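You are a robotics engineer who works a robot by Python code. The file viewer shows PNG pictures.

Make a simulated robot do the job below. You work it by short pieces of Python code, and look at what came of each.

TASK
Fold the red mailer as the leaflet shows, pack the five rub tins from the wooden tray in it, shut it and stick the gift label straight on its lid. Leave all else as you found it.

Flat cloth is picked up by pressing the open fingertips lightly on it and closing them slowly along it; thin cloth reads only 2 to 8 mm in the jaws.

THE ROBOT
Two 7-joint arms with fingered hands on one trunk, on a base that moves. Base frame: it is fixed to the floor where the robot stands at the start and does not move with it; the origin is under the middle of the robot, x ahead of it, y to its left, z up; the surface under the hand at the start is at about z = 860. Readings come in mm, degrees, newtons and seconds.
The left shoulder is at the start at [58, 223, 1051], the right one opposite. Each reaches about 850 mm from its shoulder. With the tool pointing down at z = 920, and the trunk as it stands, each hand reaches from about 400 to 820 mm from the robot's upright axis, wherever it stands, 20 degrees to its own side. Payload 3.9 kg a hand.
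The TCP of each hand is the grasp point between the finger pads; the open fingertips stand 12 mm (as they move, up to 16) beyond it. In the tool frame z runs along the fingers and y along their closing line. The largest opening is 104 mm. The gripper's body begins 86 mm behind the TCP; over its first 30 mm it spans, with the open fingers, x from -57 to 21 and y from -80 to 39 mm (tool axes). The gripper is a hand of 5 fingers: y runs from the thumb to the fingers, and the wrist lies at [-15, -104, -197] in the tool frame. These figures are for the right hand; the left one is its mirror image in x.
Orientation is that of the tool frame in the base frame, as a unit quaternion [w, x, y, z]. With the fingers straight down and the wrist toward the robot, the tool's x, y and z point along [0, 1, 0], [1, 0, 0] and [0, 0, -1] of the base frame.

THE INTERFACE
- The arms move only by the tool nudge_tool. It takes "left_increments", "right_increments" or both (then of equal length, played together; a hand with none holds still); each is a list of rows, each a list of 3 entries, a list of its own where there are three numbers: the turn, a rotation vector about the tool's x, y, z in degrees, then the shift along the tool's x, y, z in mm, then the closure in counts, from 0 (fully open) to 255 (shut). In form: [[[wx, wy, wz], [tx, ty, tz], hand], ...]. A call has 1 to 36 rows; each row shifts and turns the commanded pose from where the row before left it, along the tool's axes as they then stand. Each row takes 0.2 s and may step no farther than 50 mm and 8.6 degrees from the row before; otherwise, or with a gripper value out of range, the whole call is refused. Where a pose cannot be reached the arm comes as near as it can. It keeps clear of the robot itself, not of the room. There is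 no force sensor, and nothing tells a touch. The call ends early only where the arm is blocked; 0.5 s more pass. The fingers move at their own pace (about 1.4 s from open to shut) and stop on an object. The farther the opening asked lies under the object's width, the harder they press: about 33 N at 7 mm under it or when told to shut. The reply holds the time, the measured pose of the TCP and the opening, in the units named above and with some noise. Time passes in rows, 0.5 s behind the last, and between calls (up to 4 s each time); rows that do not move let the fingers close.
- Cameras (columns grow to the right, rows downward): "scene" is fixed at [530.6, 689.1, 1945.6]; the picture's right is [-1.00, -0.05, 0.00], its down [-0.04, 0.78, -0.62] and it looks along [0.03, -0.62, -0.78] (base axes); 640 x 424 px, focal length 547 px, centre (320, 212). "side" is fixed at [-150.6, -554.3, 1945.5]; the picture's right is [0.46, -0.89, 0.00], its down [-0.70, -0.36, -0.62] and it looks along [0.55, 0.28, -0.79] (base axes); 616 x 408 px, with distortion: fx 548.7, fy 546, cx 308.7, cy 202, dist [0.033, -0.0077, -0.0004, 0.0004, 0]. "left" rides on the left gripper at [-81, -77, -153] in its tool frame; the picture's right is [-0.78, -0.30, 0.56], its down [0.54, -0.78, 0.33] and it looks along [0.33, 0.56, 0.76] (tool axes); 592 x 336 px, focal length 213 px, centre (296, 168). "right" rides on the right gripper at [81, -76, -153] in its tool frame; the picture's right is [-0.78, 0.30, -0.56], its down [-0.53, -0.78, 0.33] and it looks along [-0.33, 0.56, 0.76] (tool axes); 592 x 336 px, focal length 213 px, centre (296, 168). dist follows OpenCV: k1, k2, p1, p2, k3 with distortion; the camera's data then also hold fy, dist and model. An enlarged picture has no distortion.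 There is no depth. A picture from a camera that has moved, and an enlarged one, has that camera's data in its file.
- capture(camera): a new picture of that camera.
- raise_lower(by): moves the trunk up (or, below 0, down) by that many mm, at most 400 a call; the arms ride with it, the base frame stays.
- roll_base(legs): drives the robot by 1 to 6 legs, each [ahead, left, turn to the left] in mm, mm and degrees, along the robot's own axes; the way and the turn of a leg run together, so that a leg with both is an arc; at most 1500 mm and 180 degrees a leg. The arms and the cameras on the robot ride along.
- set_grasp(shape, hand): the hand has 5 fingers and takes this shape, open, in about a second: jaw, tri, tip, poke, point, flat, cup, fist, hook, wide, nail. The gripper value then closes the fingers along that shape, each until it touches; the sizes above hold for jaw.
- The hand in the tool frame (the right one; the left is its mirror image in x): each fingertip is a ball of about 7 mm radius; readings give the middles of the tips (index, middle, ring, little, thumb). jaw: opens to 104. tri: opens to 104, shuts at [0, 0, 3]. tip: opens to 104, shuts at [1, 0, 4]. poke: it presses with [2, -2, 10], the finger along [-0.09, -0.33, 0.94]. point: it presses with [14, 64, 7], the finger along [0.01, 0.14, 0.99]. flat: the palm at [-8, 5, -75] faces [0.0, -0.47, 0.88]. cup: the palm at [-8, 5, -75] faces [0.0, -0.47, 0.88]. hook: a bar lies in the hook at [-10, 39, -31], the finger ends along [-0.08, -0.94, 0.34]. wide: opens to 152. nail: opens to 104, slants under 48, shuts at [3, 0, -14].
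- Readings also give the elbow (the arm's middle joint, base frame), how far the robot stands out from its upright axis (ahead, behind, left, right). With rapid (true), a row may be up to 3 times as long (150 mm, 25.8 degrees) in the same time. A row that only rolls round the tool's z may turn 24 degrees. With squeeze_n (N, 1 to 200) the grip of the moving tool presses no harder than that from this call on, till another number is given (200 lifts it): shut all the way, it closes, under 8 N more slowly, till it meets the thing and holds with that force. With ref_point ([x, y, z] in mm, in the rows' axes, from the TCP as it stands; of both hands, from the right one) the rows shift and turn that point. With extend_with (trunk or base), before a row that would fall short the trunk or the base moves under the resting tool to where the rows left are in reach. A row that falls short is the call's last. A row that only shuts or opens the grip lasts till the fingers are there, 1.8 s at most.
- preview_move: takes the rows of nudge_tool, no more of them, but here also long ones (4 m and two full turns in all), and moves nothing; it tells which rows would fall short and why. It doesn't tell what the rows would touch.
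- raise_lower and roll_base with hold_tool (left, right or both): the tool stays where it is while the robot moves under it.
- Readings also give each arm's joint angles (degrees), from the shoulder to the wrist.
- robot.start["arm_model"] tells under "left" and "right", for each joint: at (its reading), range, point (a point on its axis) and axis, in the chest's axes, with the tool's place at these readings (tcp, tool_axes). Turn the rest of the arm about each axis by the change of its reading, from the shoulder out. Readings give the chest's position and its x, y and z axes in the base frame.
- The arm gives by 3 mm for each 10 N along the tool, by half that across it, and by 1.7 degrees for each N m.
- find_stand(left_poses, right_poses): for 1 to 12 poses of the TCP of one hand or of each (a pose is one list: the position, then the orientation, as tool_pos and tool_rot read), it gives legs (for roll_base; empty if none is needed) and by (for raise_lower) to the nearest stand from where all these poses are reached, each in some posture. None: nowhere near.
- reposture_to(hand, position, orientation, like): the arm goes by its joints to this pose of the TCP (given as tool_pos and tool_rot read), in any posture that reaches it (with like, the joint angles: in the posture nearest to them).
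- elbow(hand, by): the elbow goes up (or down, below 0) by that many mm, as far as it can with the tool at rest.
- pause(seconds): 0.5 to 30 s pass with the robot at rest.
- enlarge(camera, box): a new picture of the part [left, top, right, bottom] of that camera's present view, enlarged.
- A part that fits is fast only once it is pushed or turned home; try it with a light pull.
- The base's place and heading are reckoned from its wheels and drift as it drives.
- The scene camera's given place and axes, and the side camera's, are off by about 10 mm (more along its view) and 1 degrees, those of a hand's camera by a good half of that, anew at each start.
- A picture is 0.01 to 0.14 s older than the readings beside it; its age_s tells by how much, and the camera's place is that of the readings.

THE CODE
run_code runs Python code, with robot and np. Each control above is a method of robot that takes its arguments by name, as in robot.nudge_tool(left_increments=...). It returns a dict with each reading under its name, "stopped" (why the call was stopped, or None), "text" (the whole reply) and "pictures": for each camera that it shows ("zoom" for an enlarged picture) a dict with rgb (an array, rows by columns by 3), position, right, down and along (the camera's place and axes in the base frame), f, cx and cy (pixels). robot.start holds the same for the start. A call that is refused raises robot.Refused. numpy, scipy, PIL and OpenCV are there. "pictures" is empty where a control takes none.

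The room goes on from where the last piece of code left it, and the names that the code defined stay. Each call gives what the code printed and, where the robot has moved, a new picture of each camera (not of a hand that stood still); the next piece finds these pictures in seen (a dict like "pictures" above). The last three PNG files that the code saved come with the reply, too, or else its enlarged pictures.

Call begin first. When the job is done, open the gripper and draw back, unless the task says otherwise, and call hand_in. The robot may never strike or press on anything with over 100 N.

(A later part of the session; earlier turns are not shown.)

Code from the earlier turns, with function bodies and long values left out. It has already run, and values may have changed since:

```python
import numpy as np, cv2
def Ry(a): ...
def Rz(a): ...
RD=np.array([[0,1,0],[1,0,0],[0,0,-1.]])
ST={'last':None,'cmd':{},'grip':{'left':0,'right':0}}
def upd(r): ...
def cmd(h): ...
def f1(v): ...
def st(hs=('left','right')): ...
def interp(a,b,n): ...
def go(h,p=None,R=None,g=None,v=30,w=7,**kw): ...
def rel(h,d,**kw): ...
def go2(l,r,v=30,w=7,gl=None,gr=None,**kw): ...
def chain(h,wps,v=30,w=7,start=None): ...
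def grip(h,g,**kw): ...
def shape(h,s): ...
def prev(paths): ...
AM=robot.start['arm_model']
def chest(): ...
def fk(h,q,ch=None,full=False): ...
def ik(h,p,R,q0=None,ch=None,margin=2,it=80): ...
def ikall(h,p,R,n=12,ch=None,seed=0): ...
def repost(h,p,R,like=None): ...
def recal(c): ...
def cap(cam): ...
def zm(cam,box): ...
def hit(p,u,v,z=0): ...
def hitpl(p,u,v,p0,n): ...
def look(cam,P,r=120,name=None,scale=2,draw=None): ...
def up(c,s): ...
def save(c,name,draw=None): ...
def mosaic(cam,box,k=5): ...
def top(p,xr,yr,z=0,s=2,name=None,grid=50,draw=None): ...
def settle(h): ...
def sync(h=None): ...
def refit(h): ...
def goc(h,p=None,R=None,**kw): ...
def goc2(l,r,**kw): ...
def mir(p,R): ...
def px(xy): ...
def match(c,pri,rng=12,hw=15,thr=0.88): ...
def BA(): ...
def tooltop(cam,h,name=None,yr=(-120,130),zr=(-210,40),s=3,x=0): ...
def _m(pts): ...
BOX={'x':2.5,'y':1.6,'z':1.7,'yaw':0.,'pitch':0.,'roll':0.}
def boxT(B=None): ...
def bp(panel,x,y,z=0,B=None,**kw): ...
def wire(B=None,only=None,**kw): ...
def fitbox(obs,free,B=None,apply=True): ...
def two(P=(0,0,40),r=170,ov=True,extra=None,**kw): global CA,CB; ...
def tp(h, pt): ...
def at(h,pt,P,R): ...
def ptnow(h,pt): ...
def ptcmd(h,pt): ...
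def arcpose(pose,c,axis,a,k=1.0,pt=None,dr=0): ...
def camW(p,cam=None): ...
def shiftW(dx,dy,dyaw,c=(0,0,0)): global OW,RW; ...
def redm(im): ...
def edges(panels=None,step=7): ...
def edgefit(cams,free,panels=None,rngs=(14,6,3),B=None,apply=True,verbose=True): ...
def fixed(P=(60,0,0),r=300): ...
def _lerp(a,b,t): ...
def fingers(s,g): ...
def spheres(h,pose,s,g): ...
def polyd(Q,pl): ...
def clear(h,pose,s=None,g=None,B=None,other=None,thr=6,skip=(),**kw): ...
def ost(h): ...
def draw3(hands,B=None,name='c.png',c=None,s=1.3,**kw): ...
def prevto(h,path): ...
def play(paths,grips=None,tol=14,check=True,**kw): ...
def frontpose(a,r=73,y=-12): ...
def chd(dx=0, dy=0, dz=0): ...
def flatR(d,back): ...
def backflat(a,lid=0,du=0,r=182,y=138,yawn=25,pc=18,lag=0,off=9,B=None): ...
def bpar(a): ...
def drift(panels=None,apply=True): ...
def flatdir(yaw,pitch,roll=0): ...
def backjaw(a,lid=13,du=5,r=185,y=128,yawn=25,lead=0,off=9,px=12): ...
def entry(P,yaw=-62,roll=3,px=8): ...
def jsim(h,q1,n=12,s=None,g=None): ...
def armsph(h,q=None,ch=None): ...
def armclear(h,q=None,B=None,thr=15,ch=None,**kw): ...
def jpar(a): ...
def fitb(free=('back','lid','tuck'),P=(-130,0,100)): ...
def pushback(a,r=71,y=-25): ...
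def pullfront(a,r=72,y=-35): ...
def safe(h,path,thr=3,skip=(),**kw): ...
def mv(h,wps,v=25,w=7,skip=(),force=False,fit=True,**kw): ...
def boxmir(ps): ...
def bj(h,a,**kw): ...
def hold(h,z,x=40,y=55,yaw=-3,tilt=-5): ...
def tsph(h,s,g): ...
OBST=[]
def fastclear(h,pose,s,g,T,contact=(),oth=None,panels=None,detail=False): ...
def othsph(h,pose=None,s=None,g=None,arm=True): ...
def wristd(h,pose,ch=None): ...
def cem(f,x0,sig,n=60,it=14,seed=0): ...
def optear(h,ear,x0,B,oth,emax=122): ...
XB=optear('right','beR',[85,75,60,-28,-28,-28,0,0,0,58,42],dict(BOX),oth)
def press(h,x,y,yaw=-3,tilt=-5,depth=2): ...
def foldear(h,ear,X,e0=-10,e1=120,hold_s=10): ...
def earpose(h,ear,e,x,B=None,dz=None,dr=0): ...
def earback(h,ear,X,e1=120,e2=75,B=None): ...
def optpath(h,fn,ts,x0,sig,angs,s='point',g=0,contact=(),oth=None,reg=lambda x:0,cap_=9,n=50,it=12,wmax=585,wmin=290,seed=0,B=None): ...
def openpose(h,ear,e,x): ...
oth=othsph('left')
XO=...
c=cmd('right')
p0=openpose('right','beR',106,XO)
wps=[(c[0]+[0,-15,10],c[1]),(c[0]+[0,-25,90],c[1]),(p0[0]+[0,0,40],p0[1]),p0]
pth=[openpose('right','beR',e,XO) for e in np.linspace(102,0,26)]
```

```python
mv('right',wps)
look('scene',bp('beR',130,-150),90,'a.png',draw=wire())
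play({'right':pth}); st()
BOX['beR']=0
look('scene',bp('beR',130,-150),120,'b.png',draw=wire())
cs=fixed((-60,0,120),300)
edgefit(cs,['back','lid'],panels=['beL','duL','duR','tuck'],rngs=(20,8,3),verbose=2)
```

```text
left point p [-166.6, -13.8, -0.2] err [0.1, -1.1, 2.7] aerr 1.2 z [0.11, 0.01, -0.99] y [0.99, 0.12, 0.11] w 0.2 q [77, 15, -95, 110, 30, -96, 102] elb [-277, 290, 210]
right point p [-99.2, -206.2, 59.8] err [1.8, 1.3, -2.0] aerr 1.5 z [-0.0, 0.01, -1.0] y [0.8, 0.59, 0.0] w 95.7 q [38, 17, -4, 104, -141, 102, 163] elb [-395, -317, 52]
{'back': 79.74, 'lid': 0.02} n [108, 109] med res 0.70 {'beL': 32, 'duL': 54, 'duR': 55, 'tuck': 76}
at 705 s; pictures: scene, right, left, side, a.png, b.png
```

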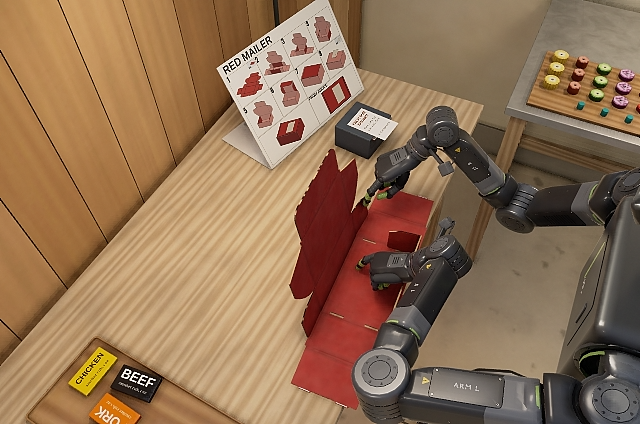

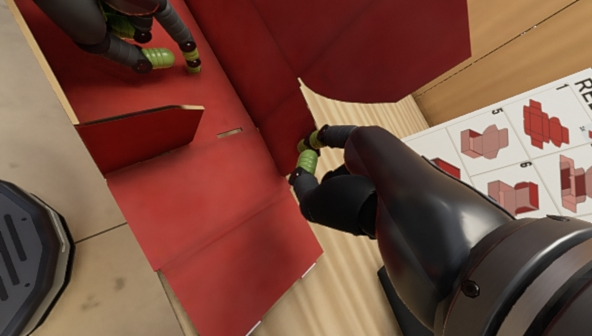

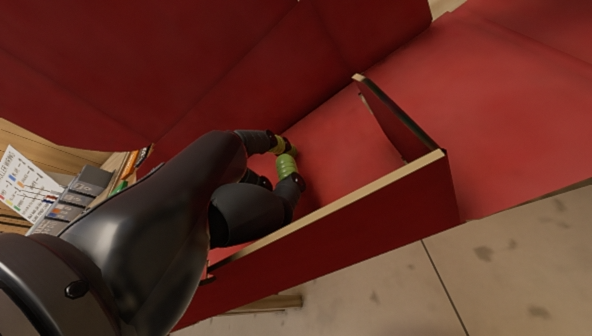

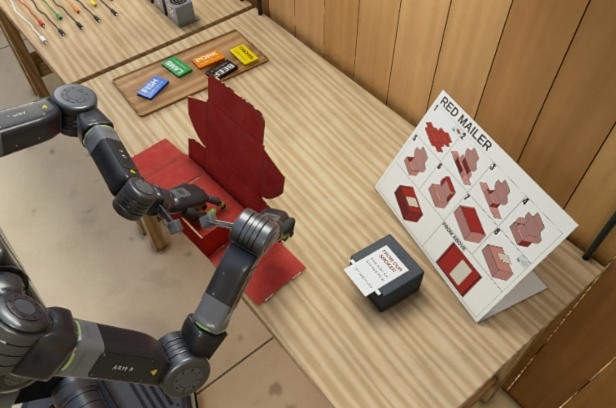

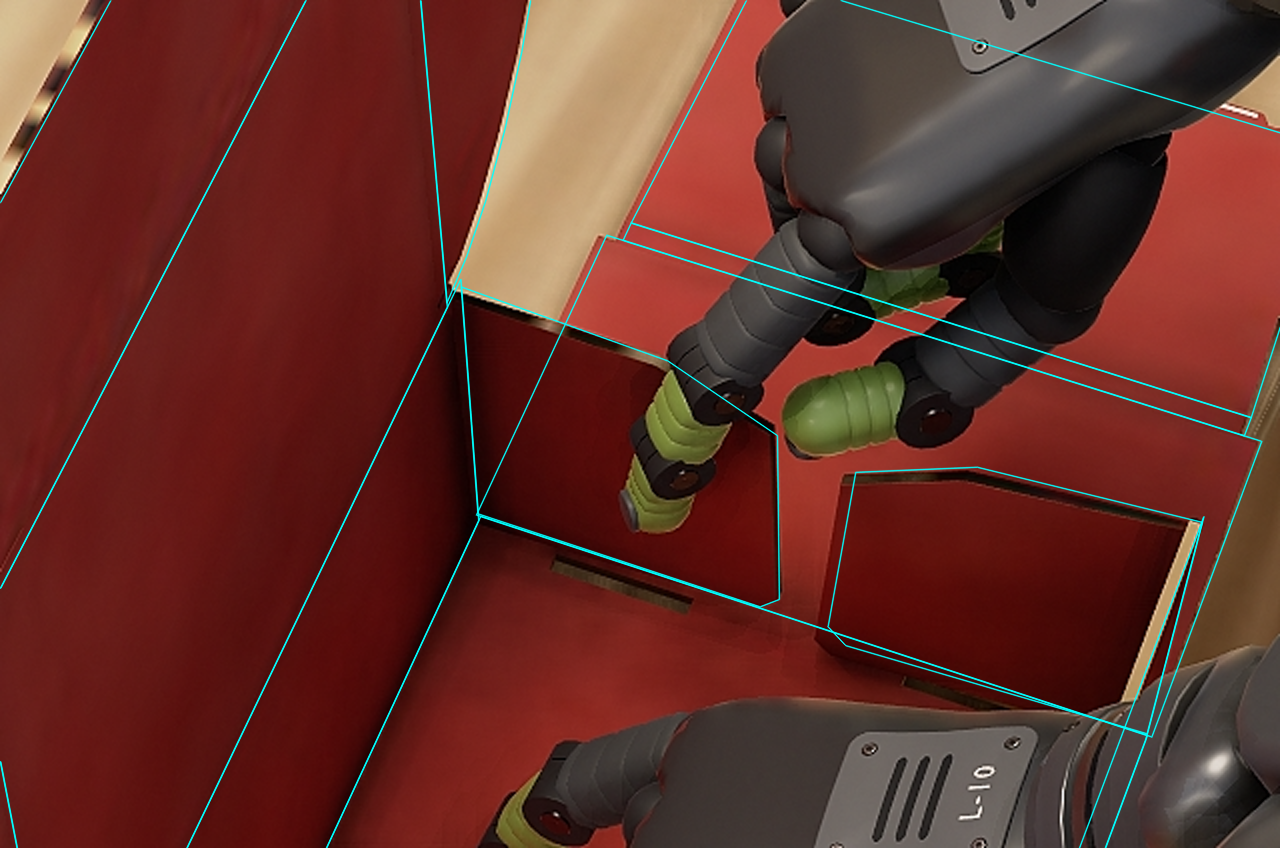

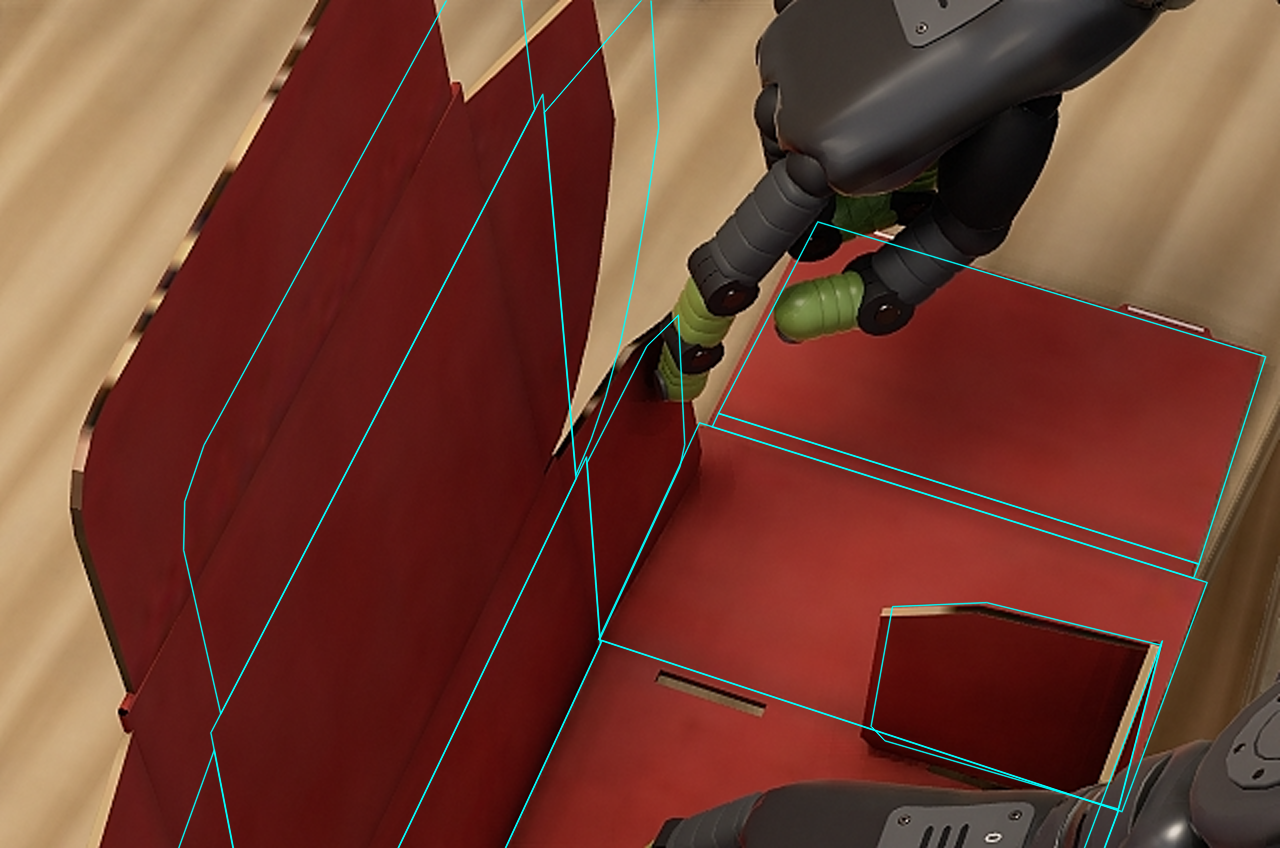

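```python
BOX['beR']=4
c=cmd('right')
pre=bj('right',76); pre=(pre[0]-pre[1][:,2]*110+[-10,0,0],pre[1]); print(f1(pre[0]))
w1=(c[0]+[-25,-15,0],c[1]); w2=(c[0]+[-50,-70,50],Rz(50)@Ry(-25)@RD)
print(prevto('right',chain('right',[w1,w2,pre,bj('right',76)])+[bj('right',a) for a in [85,95,105,115,123]]))
print(safe('right',chain('right',[w1,w2,pre],v=8,w=4),thr=10))
mv('right',[w1,w2],skip=['beR:i'],fit=False); st('right')
```

```text
[-38.5, -239.0, 163.2]
every row is in reach
{'beR:i3': 7.7}
right point p [-149.7, -279.2, 112.0] err [1.2, -1.7, 0.2] aerr 1.3 z [0.28, 0.34, -0.9] y [0.57, 0.69, 0.44] w 95.7 q [26, 22, 23, 109, -108, 98, 141] elb [-450, -351, 32]
at 707 s; pictures: scene, right, left, side
```

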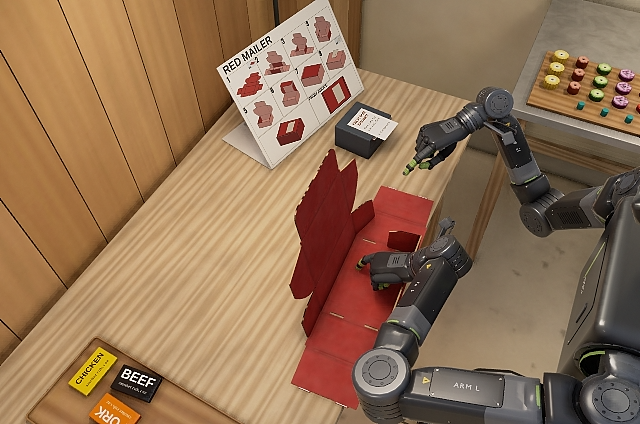

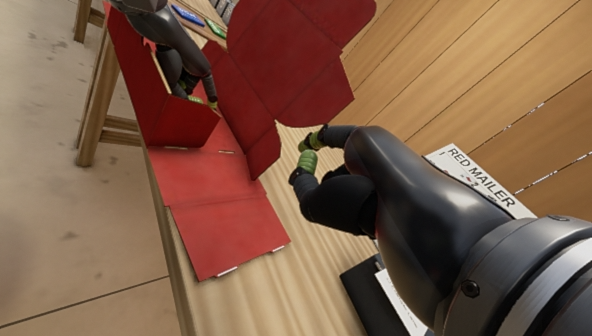

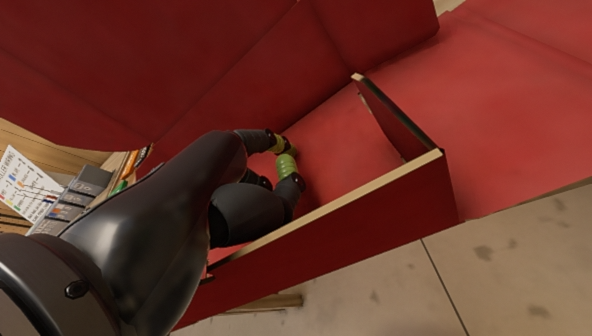

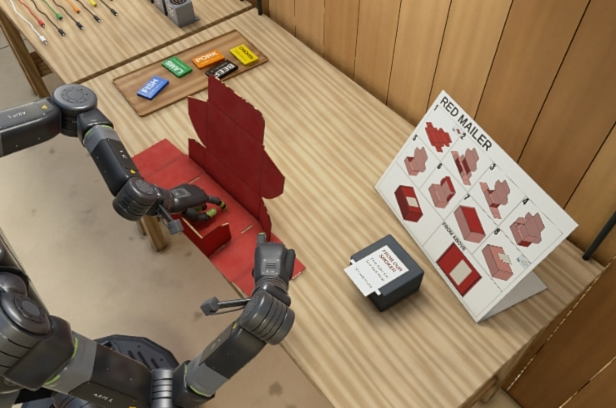

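```python
shape('right','jaw'); grip('right',90)
for x,y,tl,yw in [(38,22,-5,-3),(38,45,-5,-3),(34,45,-8,-3),(34,45,-8,5)]:
    ps=hold('left',3,x,y,yw,tl); q,_=ik('left',*ps)
    print(x,y,tl,yw,clear('left',ps,back=120,lid=7,thr=14,skip=['base','table']),armclear('left',q,back=120,lid=7,thr=30))
```

```text
38 22 -5 -3 {'front:palm': 5.2, 'front:t1': 6.0, 'front:wr': 13.4} {'tuck:arm': 21.0}
38 45 -5 -3 {'front:palm': 5.2, 'front:t1': 6.0, 'front:wr': 13.4} {'tuck:arm': 17.2}
34 45 -8 -3 {'front:palm': -2.9, 'front:t1': -3.1, 'front:wr': 12.5} {'tuck:arm': 27.0}
34 45 -8 5 {'front:palm': -2.2, 'front:t1': -2.1, 'front:wr': 10.0} {'tuck:arm': 28.8}
at 709 s; pictures: scene, right, side
```

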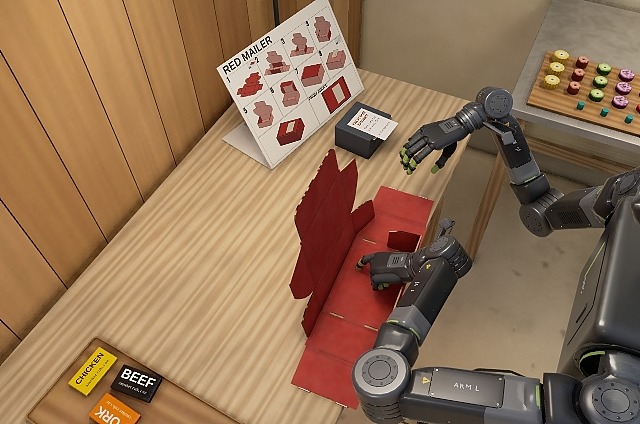

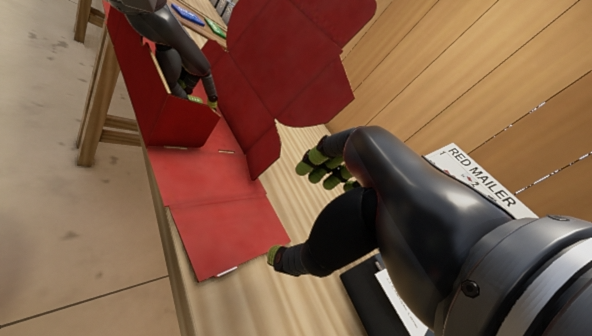

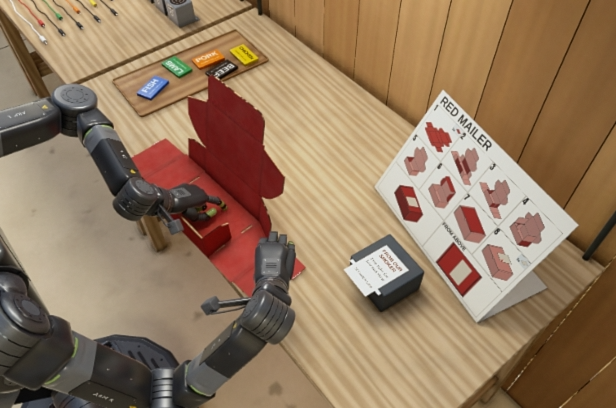

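```python
ps=hold('left',2,40,42)
print(clear('right',bj('right',121),'jaw',90,other=(ps,'point',0),back=121,lid=7,duR=7,skip=['duR']))
go('left',*hold('left',14,38,22),v=5); refit('left'); goc('left',*hold('left',14,40,42)); press('left',40,42); st('left')
mv('right',[pre]); mv('right',[bj('right',75)],v=15); st('right')
two((-80,-80,120),170)
```

```text
{}
left point p [-163.8, -32.8, 1.4] err [-0.1, -0.7, 4.3] aerr 0.9 z [0.1, 0.01, -0.99] y [0.99, 0.12, 0.1] w 0.0 q [76, 12, -94, 106, 30, -96, 101] elb [-279, 273, 206]
right jaw p [-47.3, -131.7, 172.1] err [-0.5, -0.4, -0.7] aerr 0.5 z [-0.2, 0.98, 0.1] y [0.95, 0.21, -0.21] w 66.9 q [82, 51, -99, 79, 16, 39, 167] elb [-374, -466, 254]
at 723 s; pictures: scene, right, left, side, a.png, b.png
```

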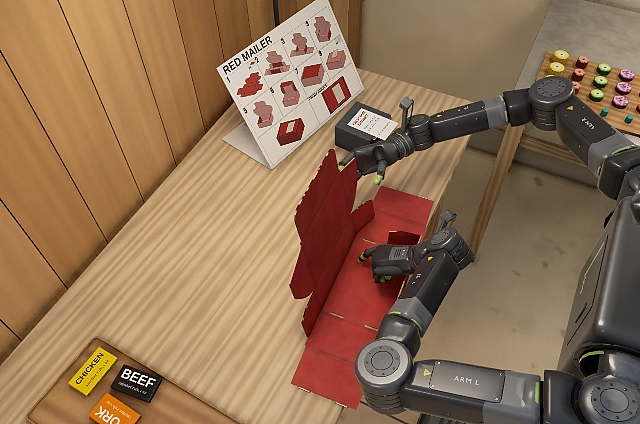

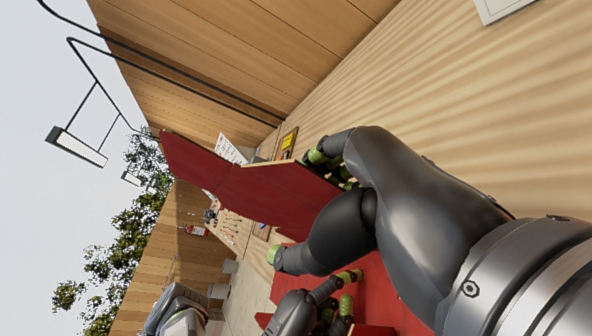

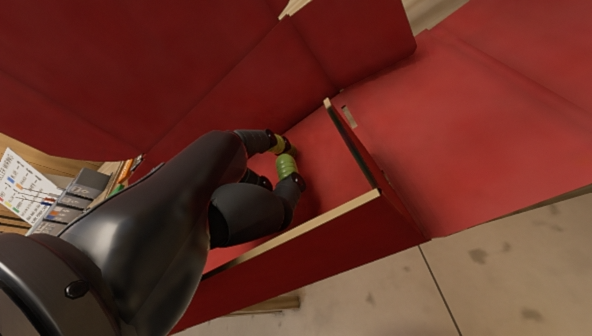

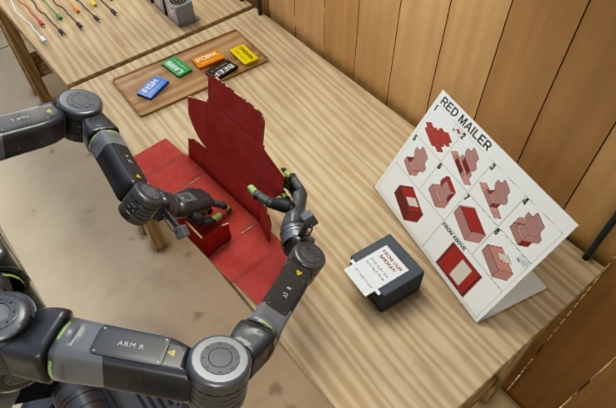

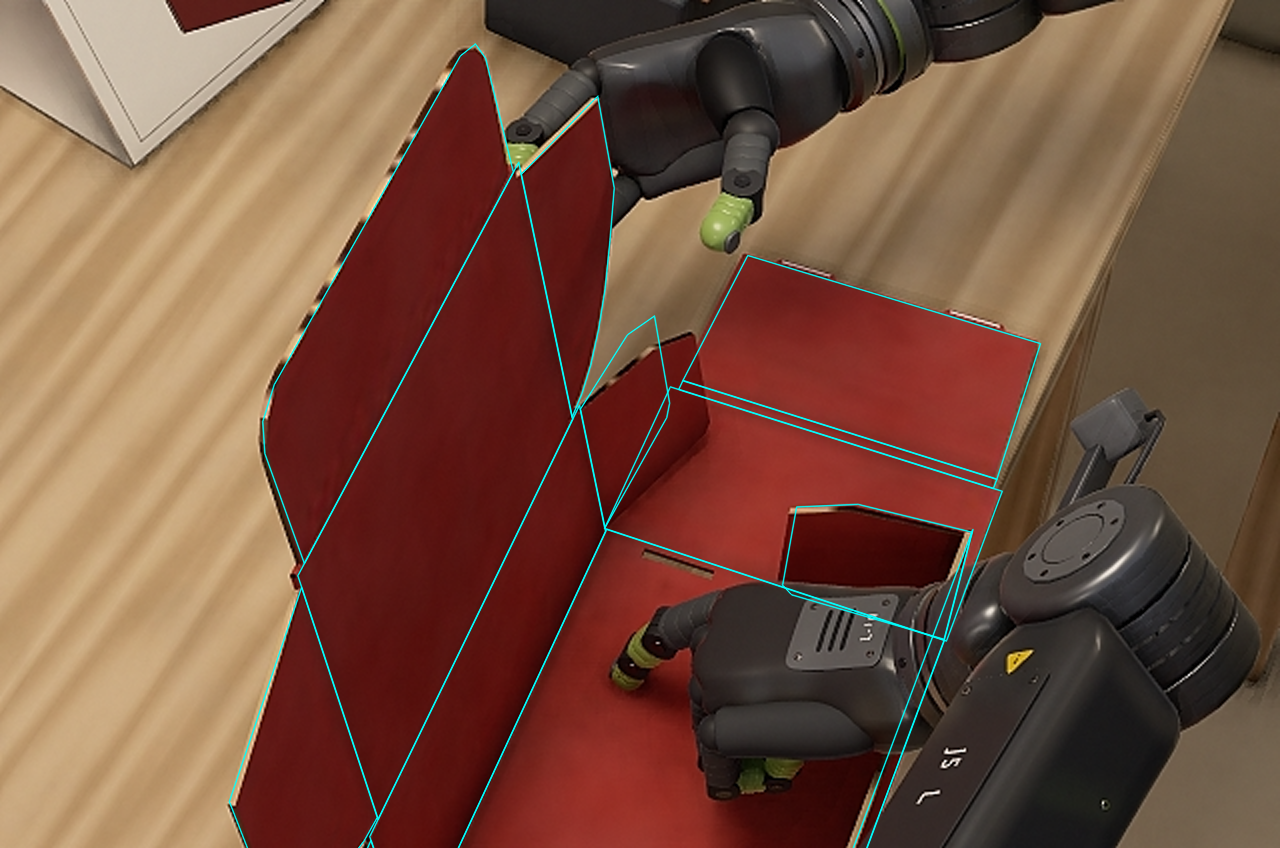

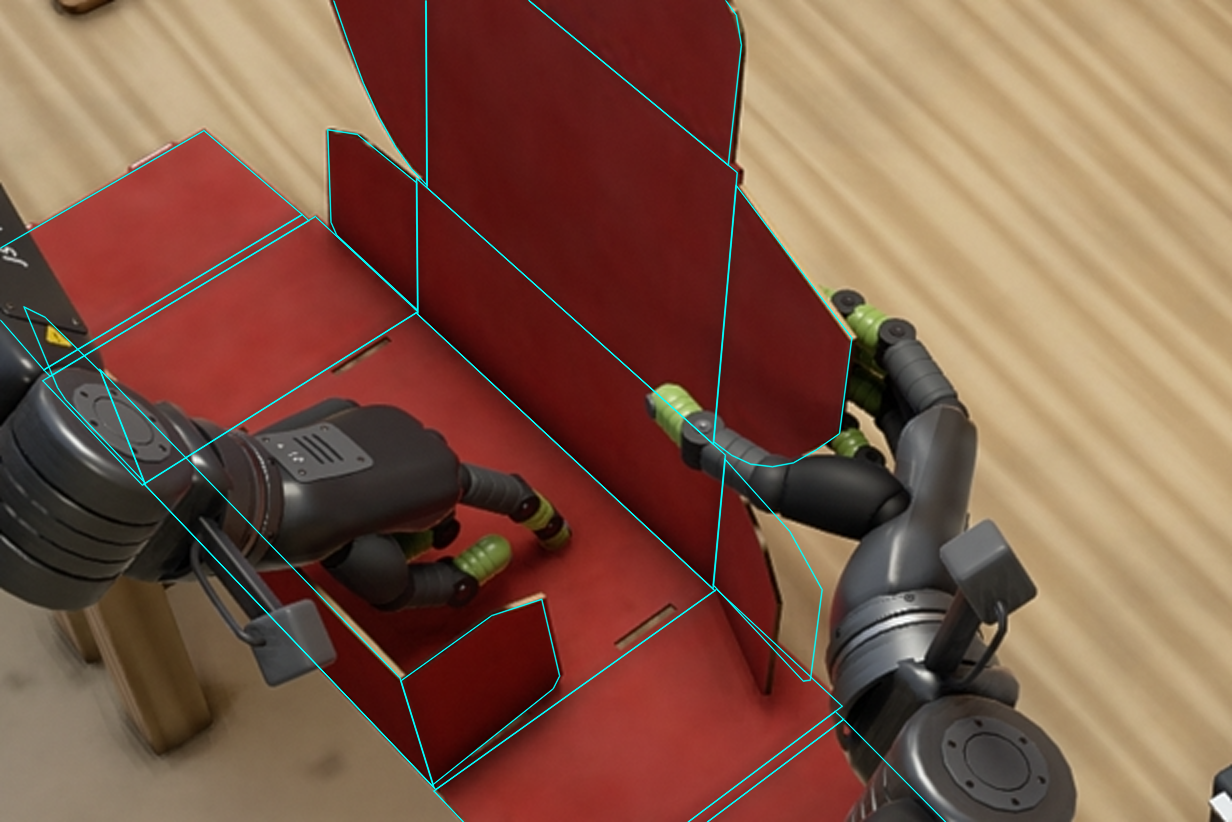

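```python
BOX['beR']=20
def mb(rg=(20,8,3)):
    cs=fixed((-60,0,120),300); return edgefit(cs,['back','lid'],panels=['beL','duL','tuck'],rngs=rg)
mb()
play({'right':[bj('right',a) for a in np.linspace(76,89,8)]}); BOX['back']=91; mb()
play({'right':[bj('right',a) for a in np.linspace(88,79,4)]}); BOX['back']=87; mb()
two((-80,-80,120),170)
```

```text
{'back': 79.76, 'lid': -0.05} n [79, 81] med res 0.70 
{'back': 91.05, 'lid': -0.5} n [70, 77] med res 0.69 
{'back': 90.99, 'lid': -0.36} n [66, 77] med res 0.65
at 726 s; pictures: scene, right, left, side, a.png, b.png
```

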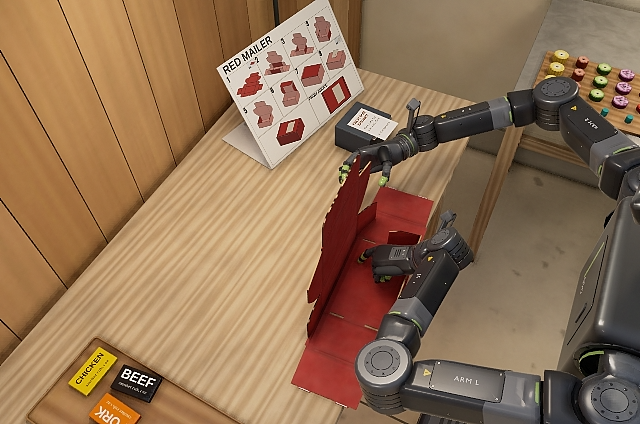

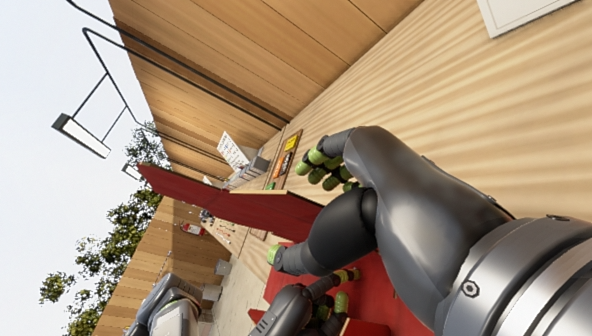

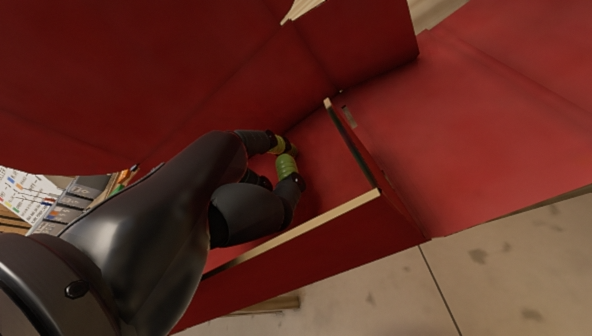

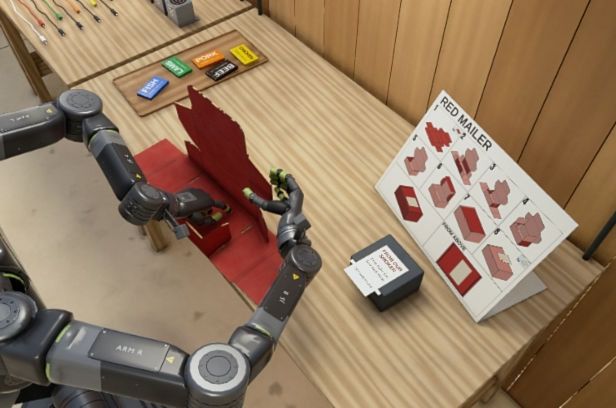

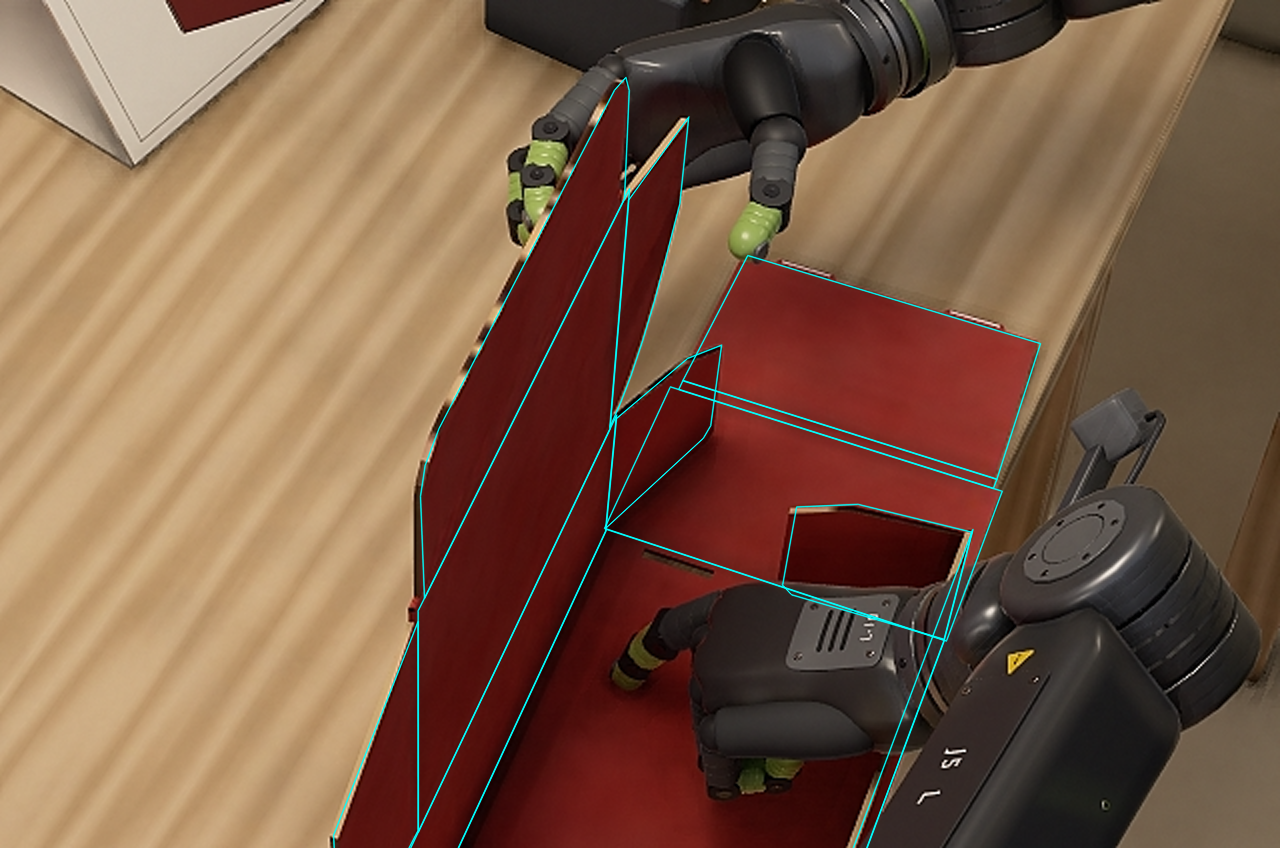

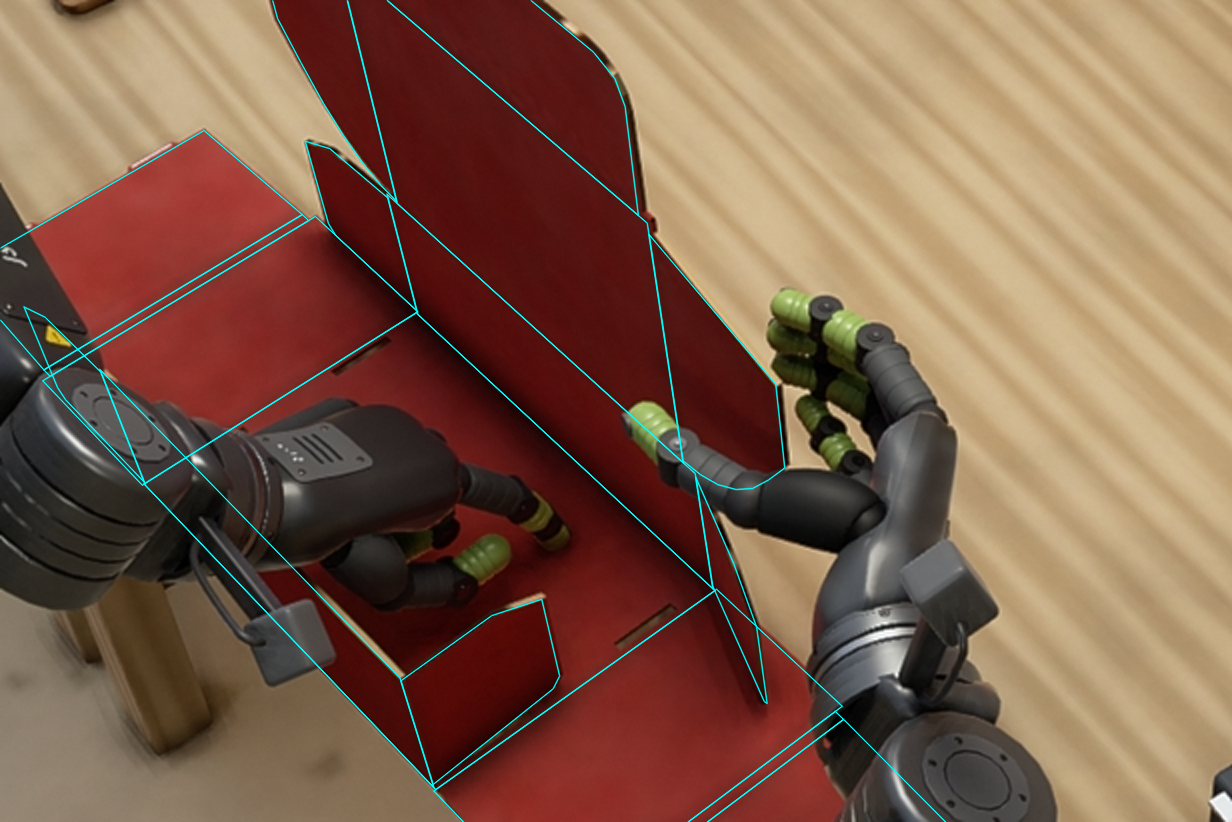

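```python
c=cmd('right')
w1=(c[0]-c[1][:,2]*110,c[1])
mv('right',[w1],fit=False)
shape('right','point')
XB2=XB.copy(); XB2[10]=26
oth=othsph('left'); Bb=dict(BOX,back=90)
for e in [5,20,40,60,80,100,120]:
    ps=earpose('right','beR',e,XB2,Bb); print(e,f1(ps[0]),fastclear('right',ps,'point',0,boxT(dict(Bb,beR=max(e,20))),[('beR',['i3'])],oth,detail=True),round(wristd('right',ps)))
p0=earpose('right','beR',5,XB2,Bb)
wps=[(p0[0]+[-10,-50,70],p0[1]),(p0[0]+[0,-35,0],p0[1]),p0]
print(safe('right',chain('right',wps,v=8,w=4),thr=8))
print(prevto('right',chain('right',wps)+[earpose('right','beR',e,XB2,Bb) for e in np.linspace(10,120,10)]))
```

```text
5 [-46.1, -229.2, 36.0] (np.float64(17.76434187311741), 'beR:i2') 569
20 [-63.3, -228.5, 30.0] (np.float64(2.1007020472809703), 'beR:i2') 553
40 [-85.1, -220.3, 21.1] (np.float64(5.366502645861649), 'beR:i2') 533
60 [-103.2, -204.6, 11.3] (np.float64(8.64133590095581), 'beR:i2') 515
80 [-118.1, -186.4, 8.4] (np.float64(10.52609485276275), 'beR:i2') 492
100 [-126.1, -165.2, 5.5] (np.float64(11.326762732042486), 'beR:i2') 474
120 [-126.7, -143.4, 2.5] (np.float64(4.918887303864554), 'feR:t3') 464
{}
every row is in reach
at 729 s; pictures: scene, right, side
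```

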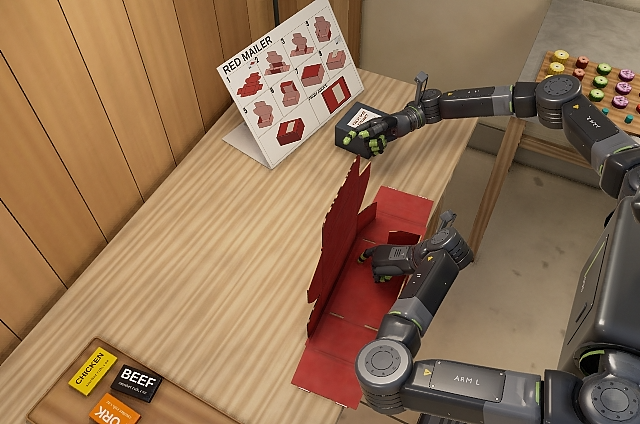

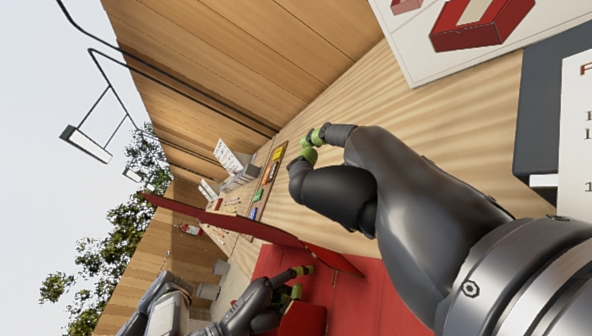

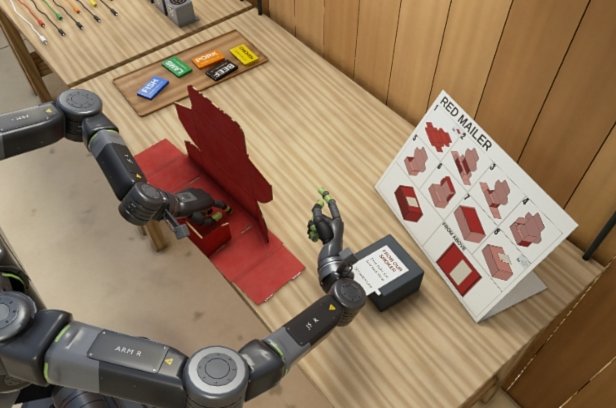

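```python
src='''
OBST[:]=[(np.array([47.,-413.,37.]),np.array([76.,62.,39.]),-6),(np.array([330.,-400.,150.]),np.array([105.,200.,150.]),0)]
def safe(h,path,thr=3,skip=(),**kw):
    w={}
    for ps in path:
        for k,v in clear(h,ps,other=ost('left' if h=='right' else 'right'),thr=thr,skip=skip,**kw).items():
            if k.startswith('other') and v>10: continue
            w[k]=min(v,w.get(k,99))
        P,r,N=spheres(h,ps,kw.get('s') or ST['last'][h+'_shape'],kw.get('g',ST['grip'][h]))
        for j,(c,hs,yw) in enumerate(OBST):
            Q=(P-c)@Rz(yw); d=np.linalg.norm(np.maximum(np.abs(Q)-hs,0),axis=1)-r; i=d.argmin(); k='obst%d:'%j+N[i]
            if d[i]<12 and not any(x in k for x in skip): w[k]=min(round(float(d[i]),1),w.get(k,99))
    return w
'''
open('lib11.py','a').write(src); exec(src)
print(clear('left',cmd('left'),beR=122,thr=15,skip=['base','table']))
mv('right',wps)
play({'right':[earpose('right','beR',e,XB2,Bb) for e in np.linspace(9,119,28)]})
upd(robot.pause(seconds=8))
play({'right':earback('right','beR',XB2,e1=119,B=Bb)})
BOX['beR']=93; BOX['back']=88; mb()
two((-120,-80,50),130)
```

```text
{'front:palm': 4.9, 'front:t1': 7.7, 'front:wr': 11.7}
{'back': 86.12, 'lid': -0.18} n [82, 81] med res 0.77
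at 751 s; pictures: scene, right, side, a.png, b.png
```

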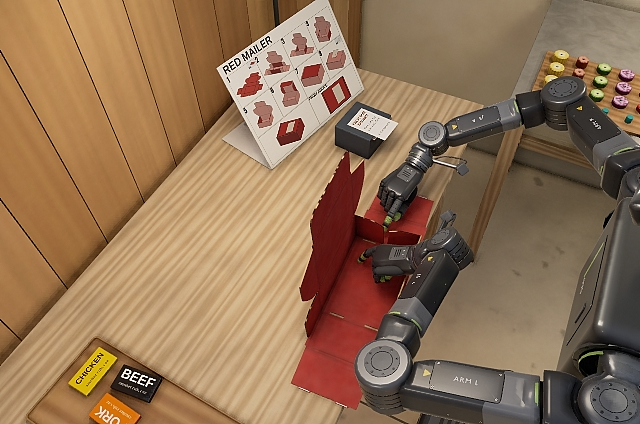

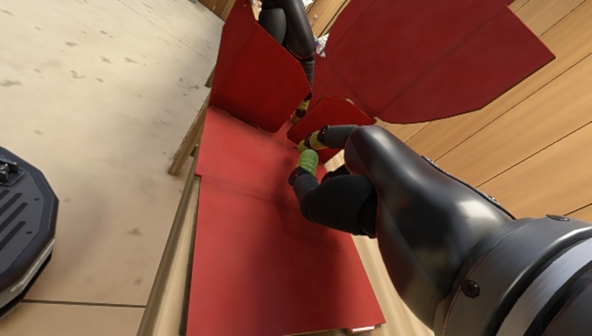

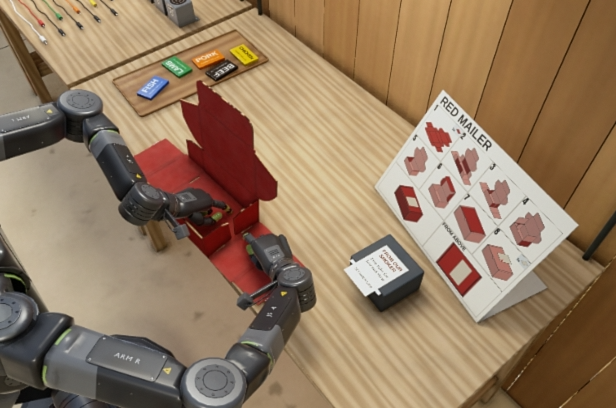

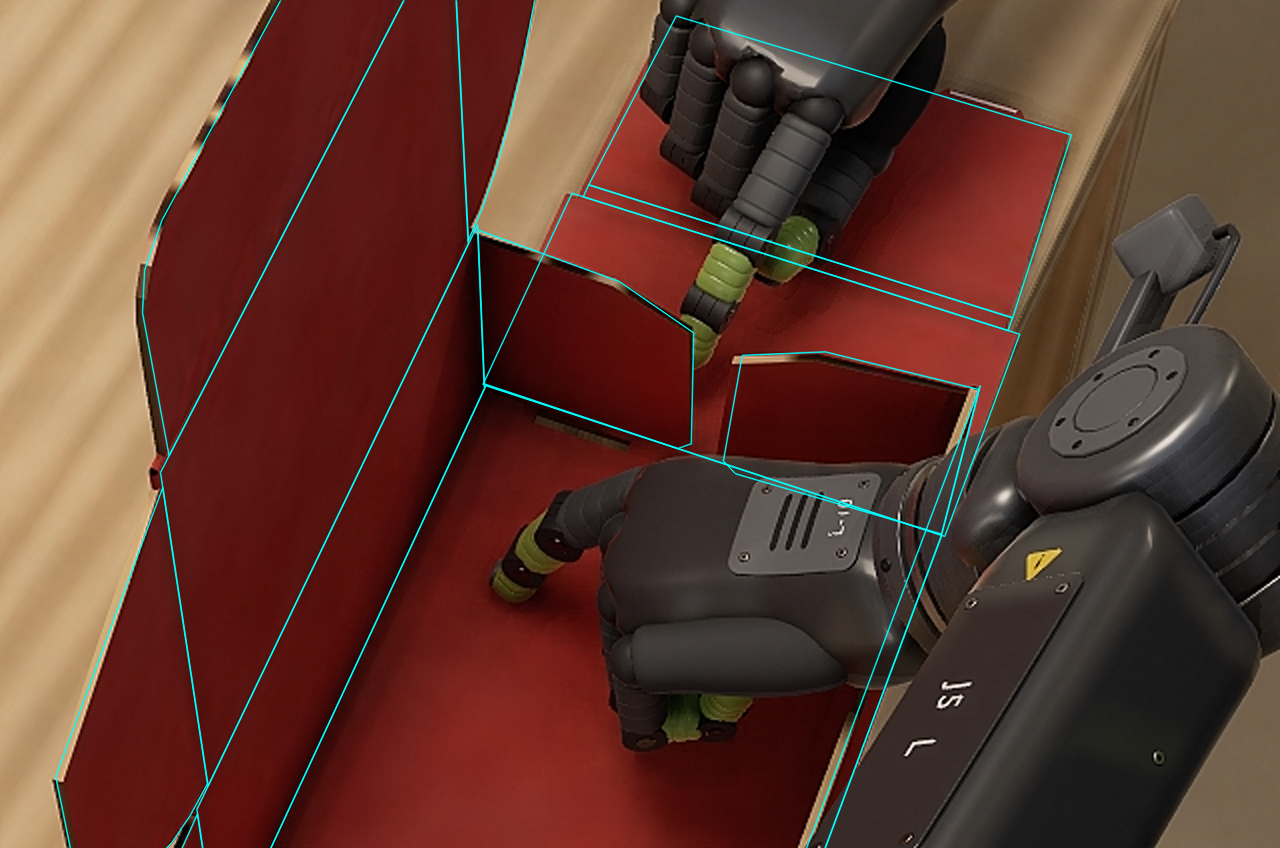

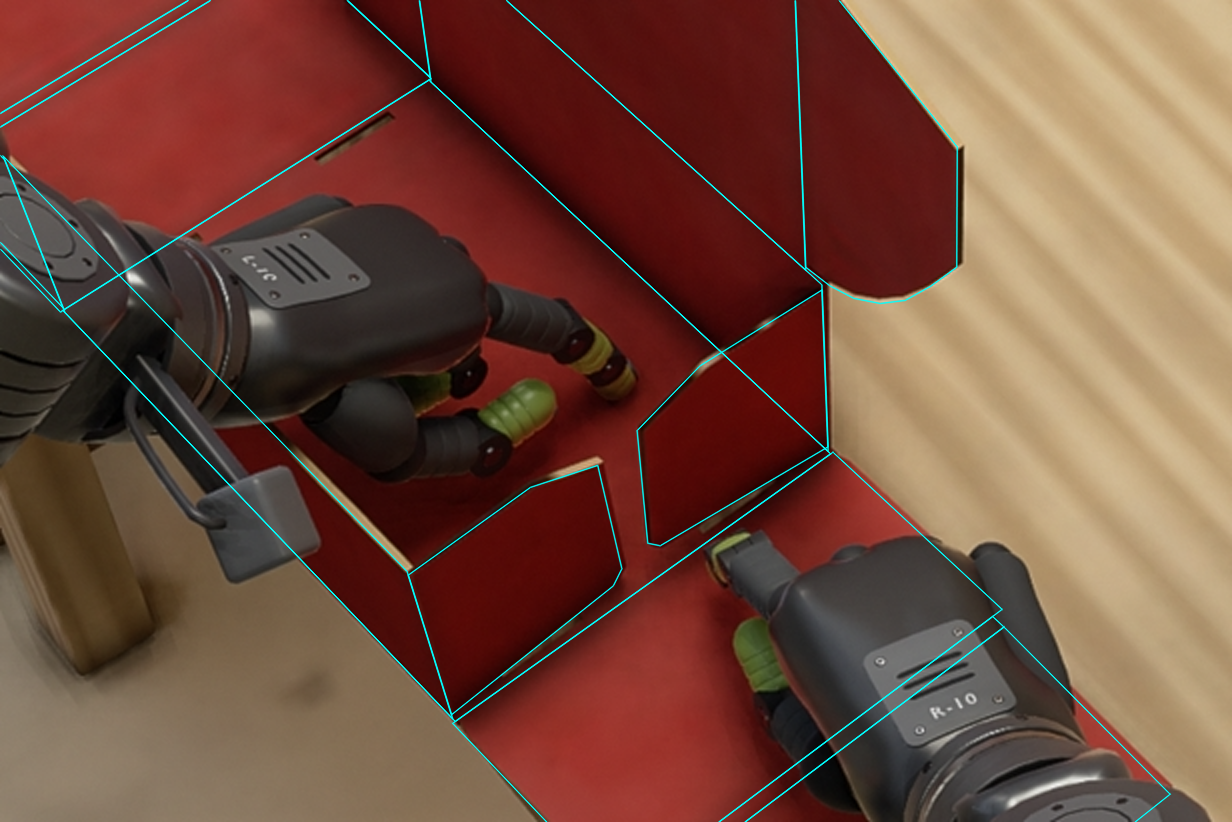

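```python
BOX.update(front=90,feR=94)
c=cmd('right'); mv('right',[(c[0]+[0,-30,10],c[1]),(c[0]+[-20,-70,110],c[1])],skip=['beR:i'])
go('left',*hold('left',14,40,42),v=5); refit('left')
XB2=XB.copy(); XB2[10]=28
Bb=dict(BOX,back=88)
p0=earpose('left','beL',-14,XB2,Bb)
wl=[hold('left',125,35,30),(np.array([-170,230,130.]),Rz(-50)@Ry(-10)@RD),(p0[0]+[0,70,50],p0[1]),(p0[0]+[0,40,0],p0[1]),p0]
print(safe('left',chain('left',wl,v=8,w=4),thr=6))
print(prevto('left',chain('left',wl,v=60,w=20)+[earpose('left','beL',e,XB2,Bb) for e in np.linspace(-10,120,8)]))
print([round(wristd('left',earpose('left','beL',e,XB2,Bb))) for e in (-14,0,60,120)])
wr=[hold('right',125,35,15),hold('right',14,40,15)]
print(prevto('right',chain('right',wr))); st()
```

```text
{}
every row is in reach
[546, 532, 469, 423]
right hand would fall short: row 8, 9, 10, 11, 12 (row 8: joint 5, 7 at its end (1 is at the shoulder); short by 6.0 mm and 2.0 degrees; the last pose is in reach with the trunk moved by -100.0 mm; with extend_with the robot looks for a place from which the rows are in reach)
left point p [-165.1, -32.8, 8.3] err [-1.0, -0.6, -0.6] aerr 0.2 z [0.09, 0.02, -1.0] y [0.99, 0.12, 0.09] w 96.0 q [77, 12, -93, 107, 32, -97, 100] elb [-277, 273, 210]
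right point p [-137.9, -263.2, 107.8] err [0.6, -0.3, -0.3] aerr 0.4 z [0.1, 0.4, -0.91] y [0.21, 0.89, 0.41] w 96.1 q [93, 69, -100, 89, -28, 55, 98] elb [-453, -520, 298]
at 755 s; pictures: scene, right, left, side
```

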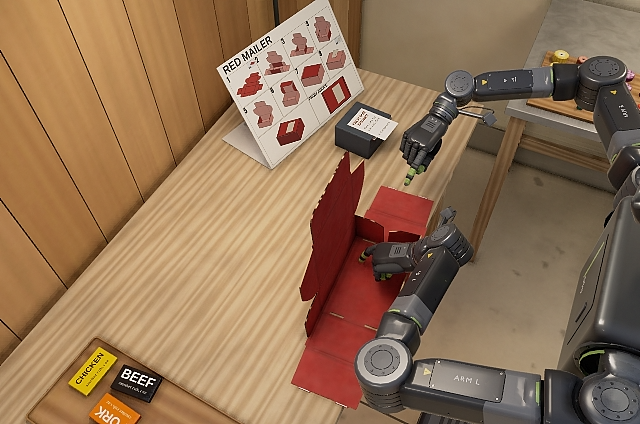

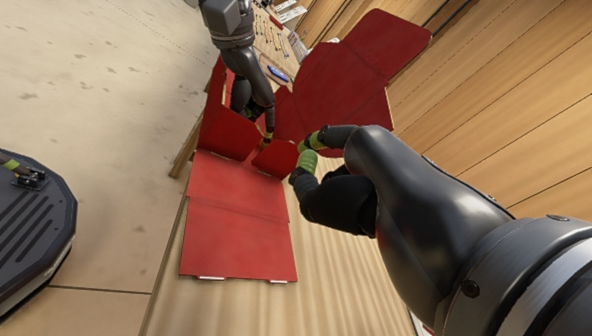

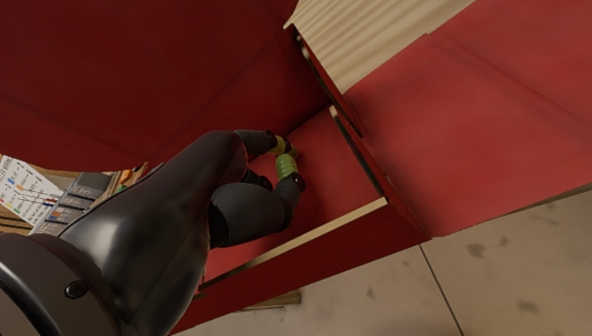

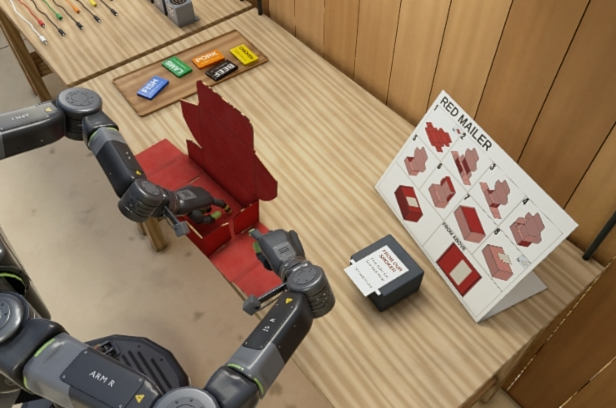

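```python
mv('left',wl)
for yw,tl,x,y in [(45,0,15,25),(60,0,10,25),(30,0,25,25),(60,3,0,30)]:
    wr=[hold('right',125,x,y,yw,tl),hold('right',3,x,y,yw,tl)]
    print(yw,clear('right',wr[1],thr=12,beL=120,feL=120,skip=['base','table']),prevto('right',chain('right',wr))[:120])
```

```text
45 {} every row is in reach
60 {} every row is in reach
30 {} right hand would fall short: row 9 (row 9: joint 6, 7 at its end (1 is at the shoulder); short by 27.0 mm and 5.0 degree
60 {} every row is in reach
at 761 s; pictures: scene, left, side
```

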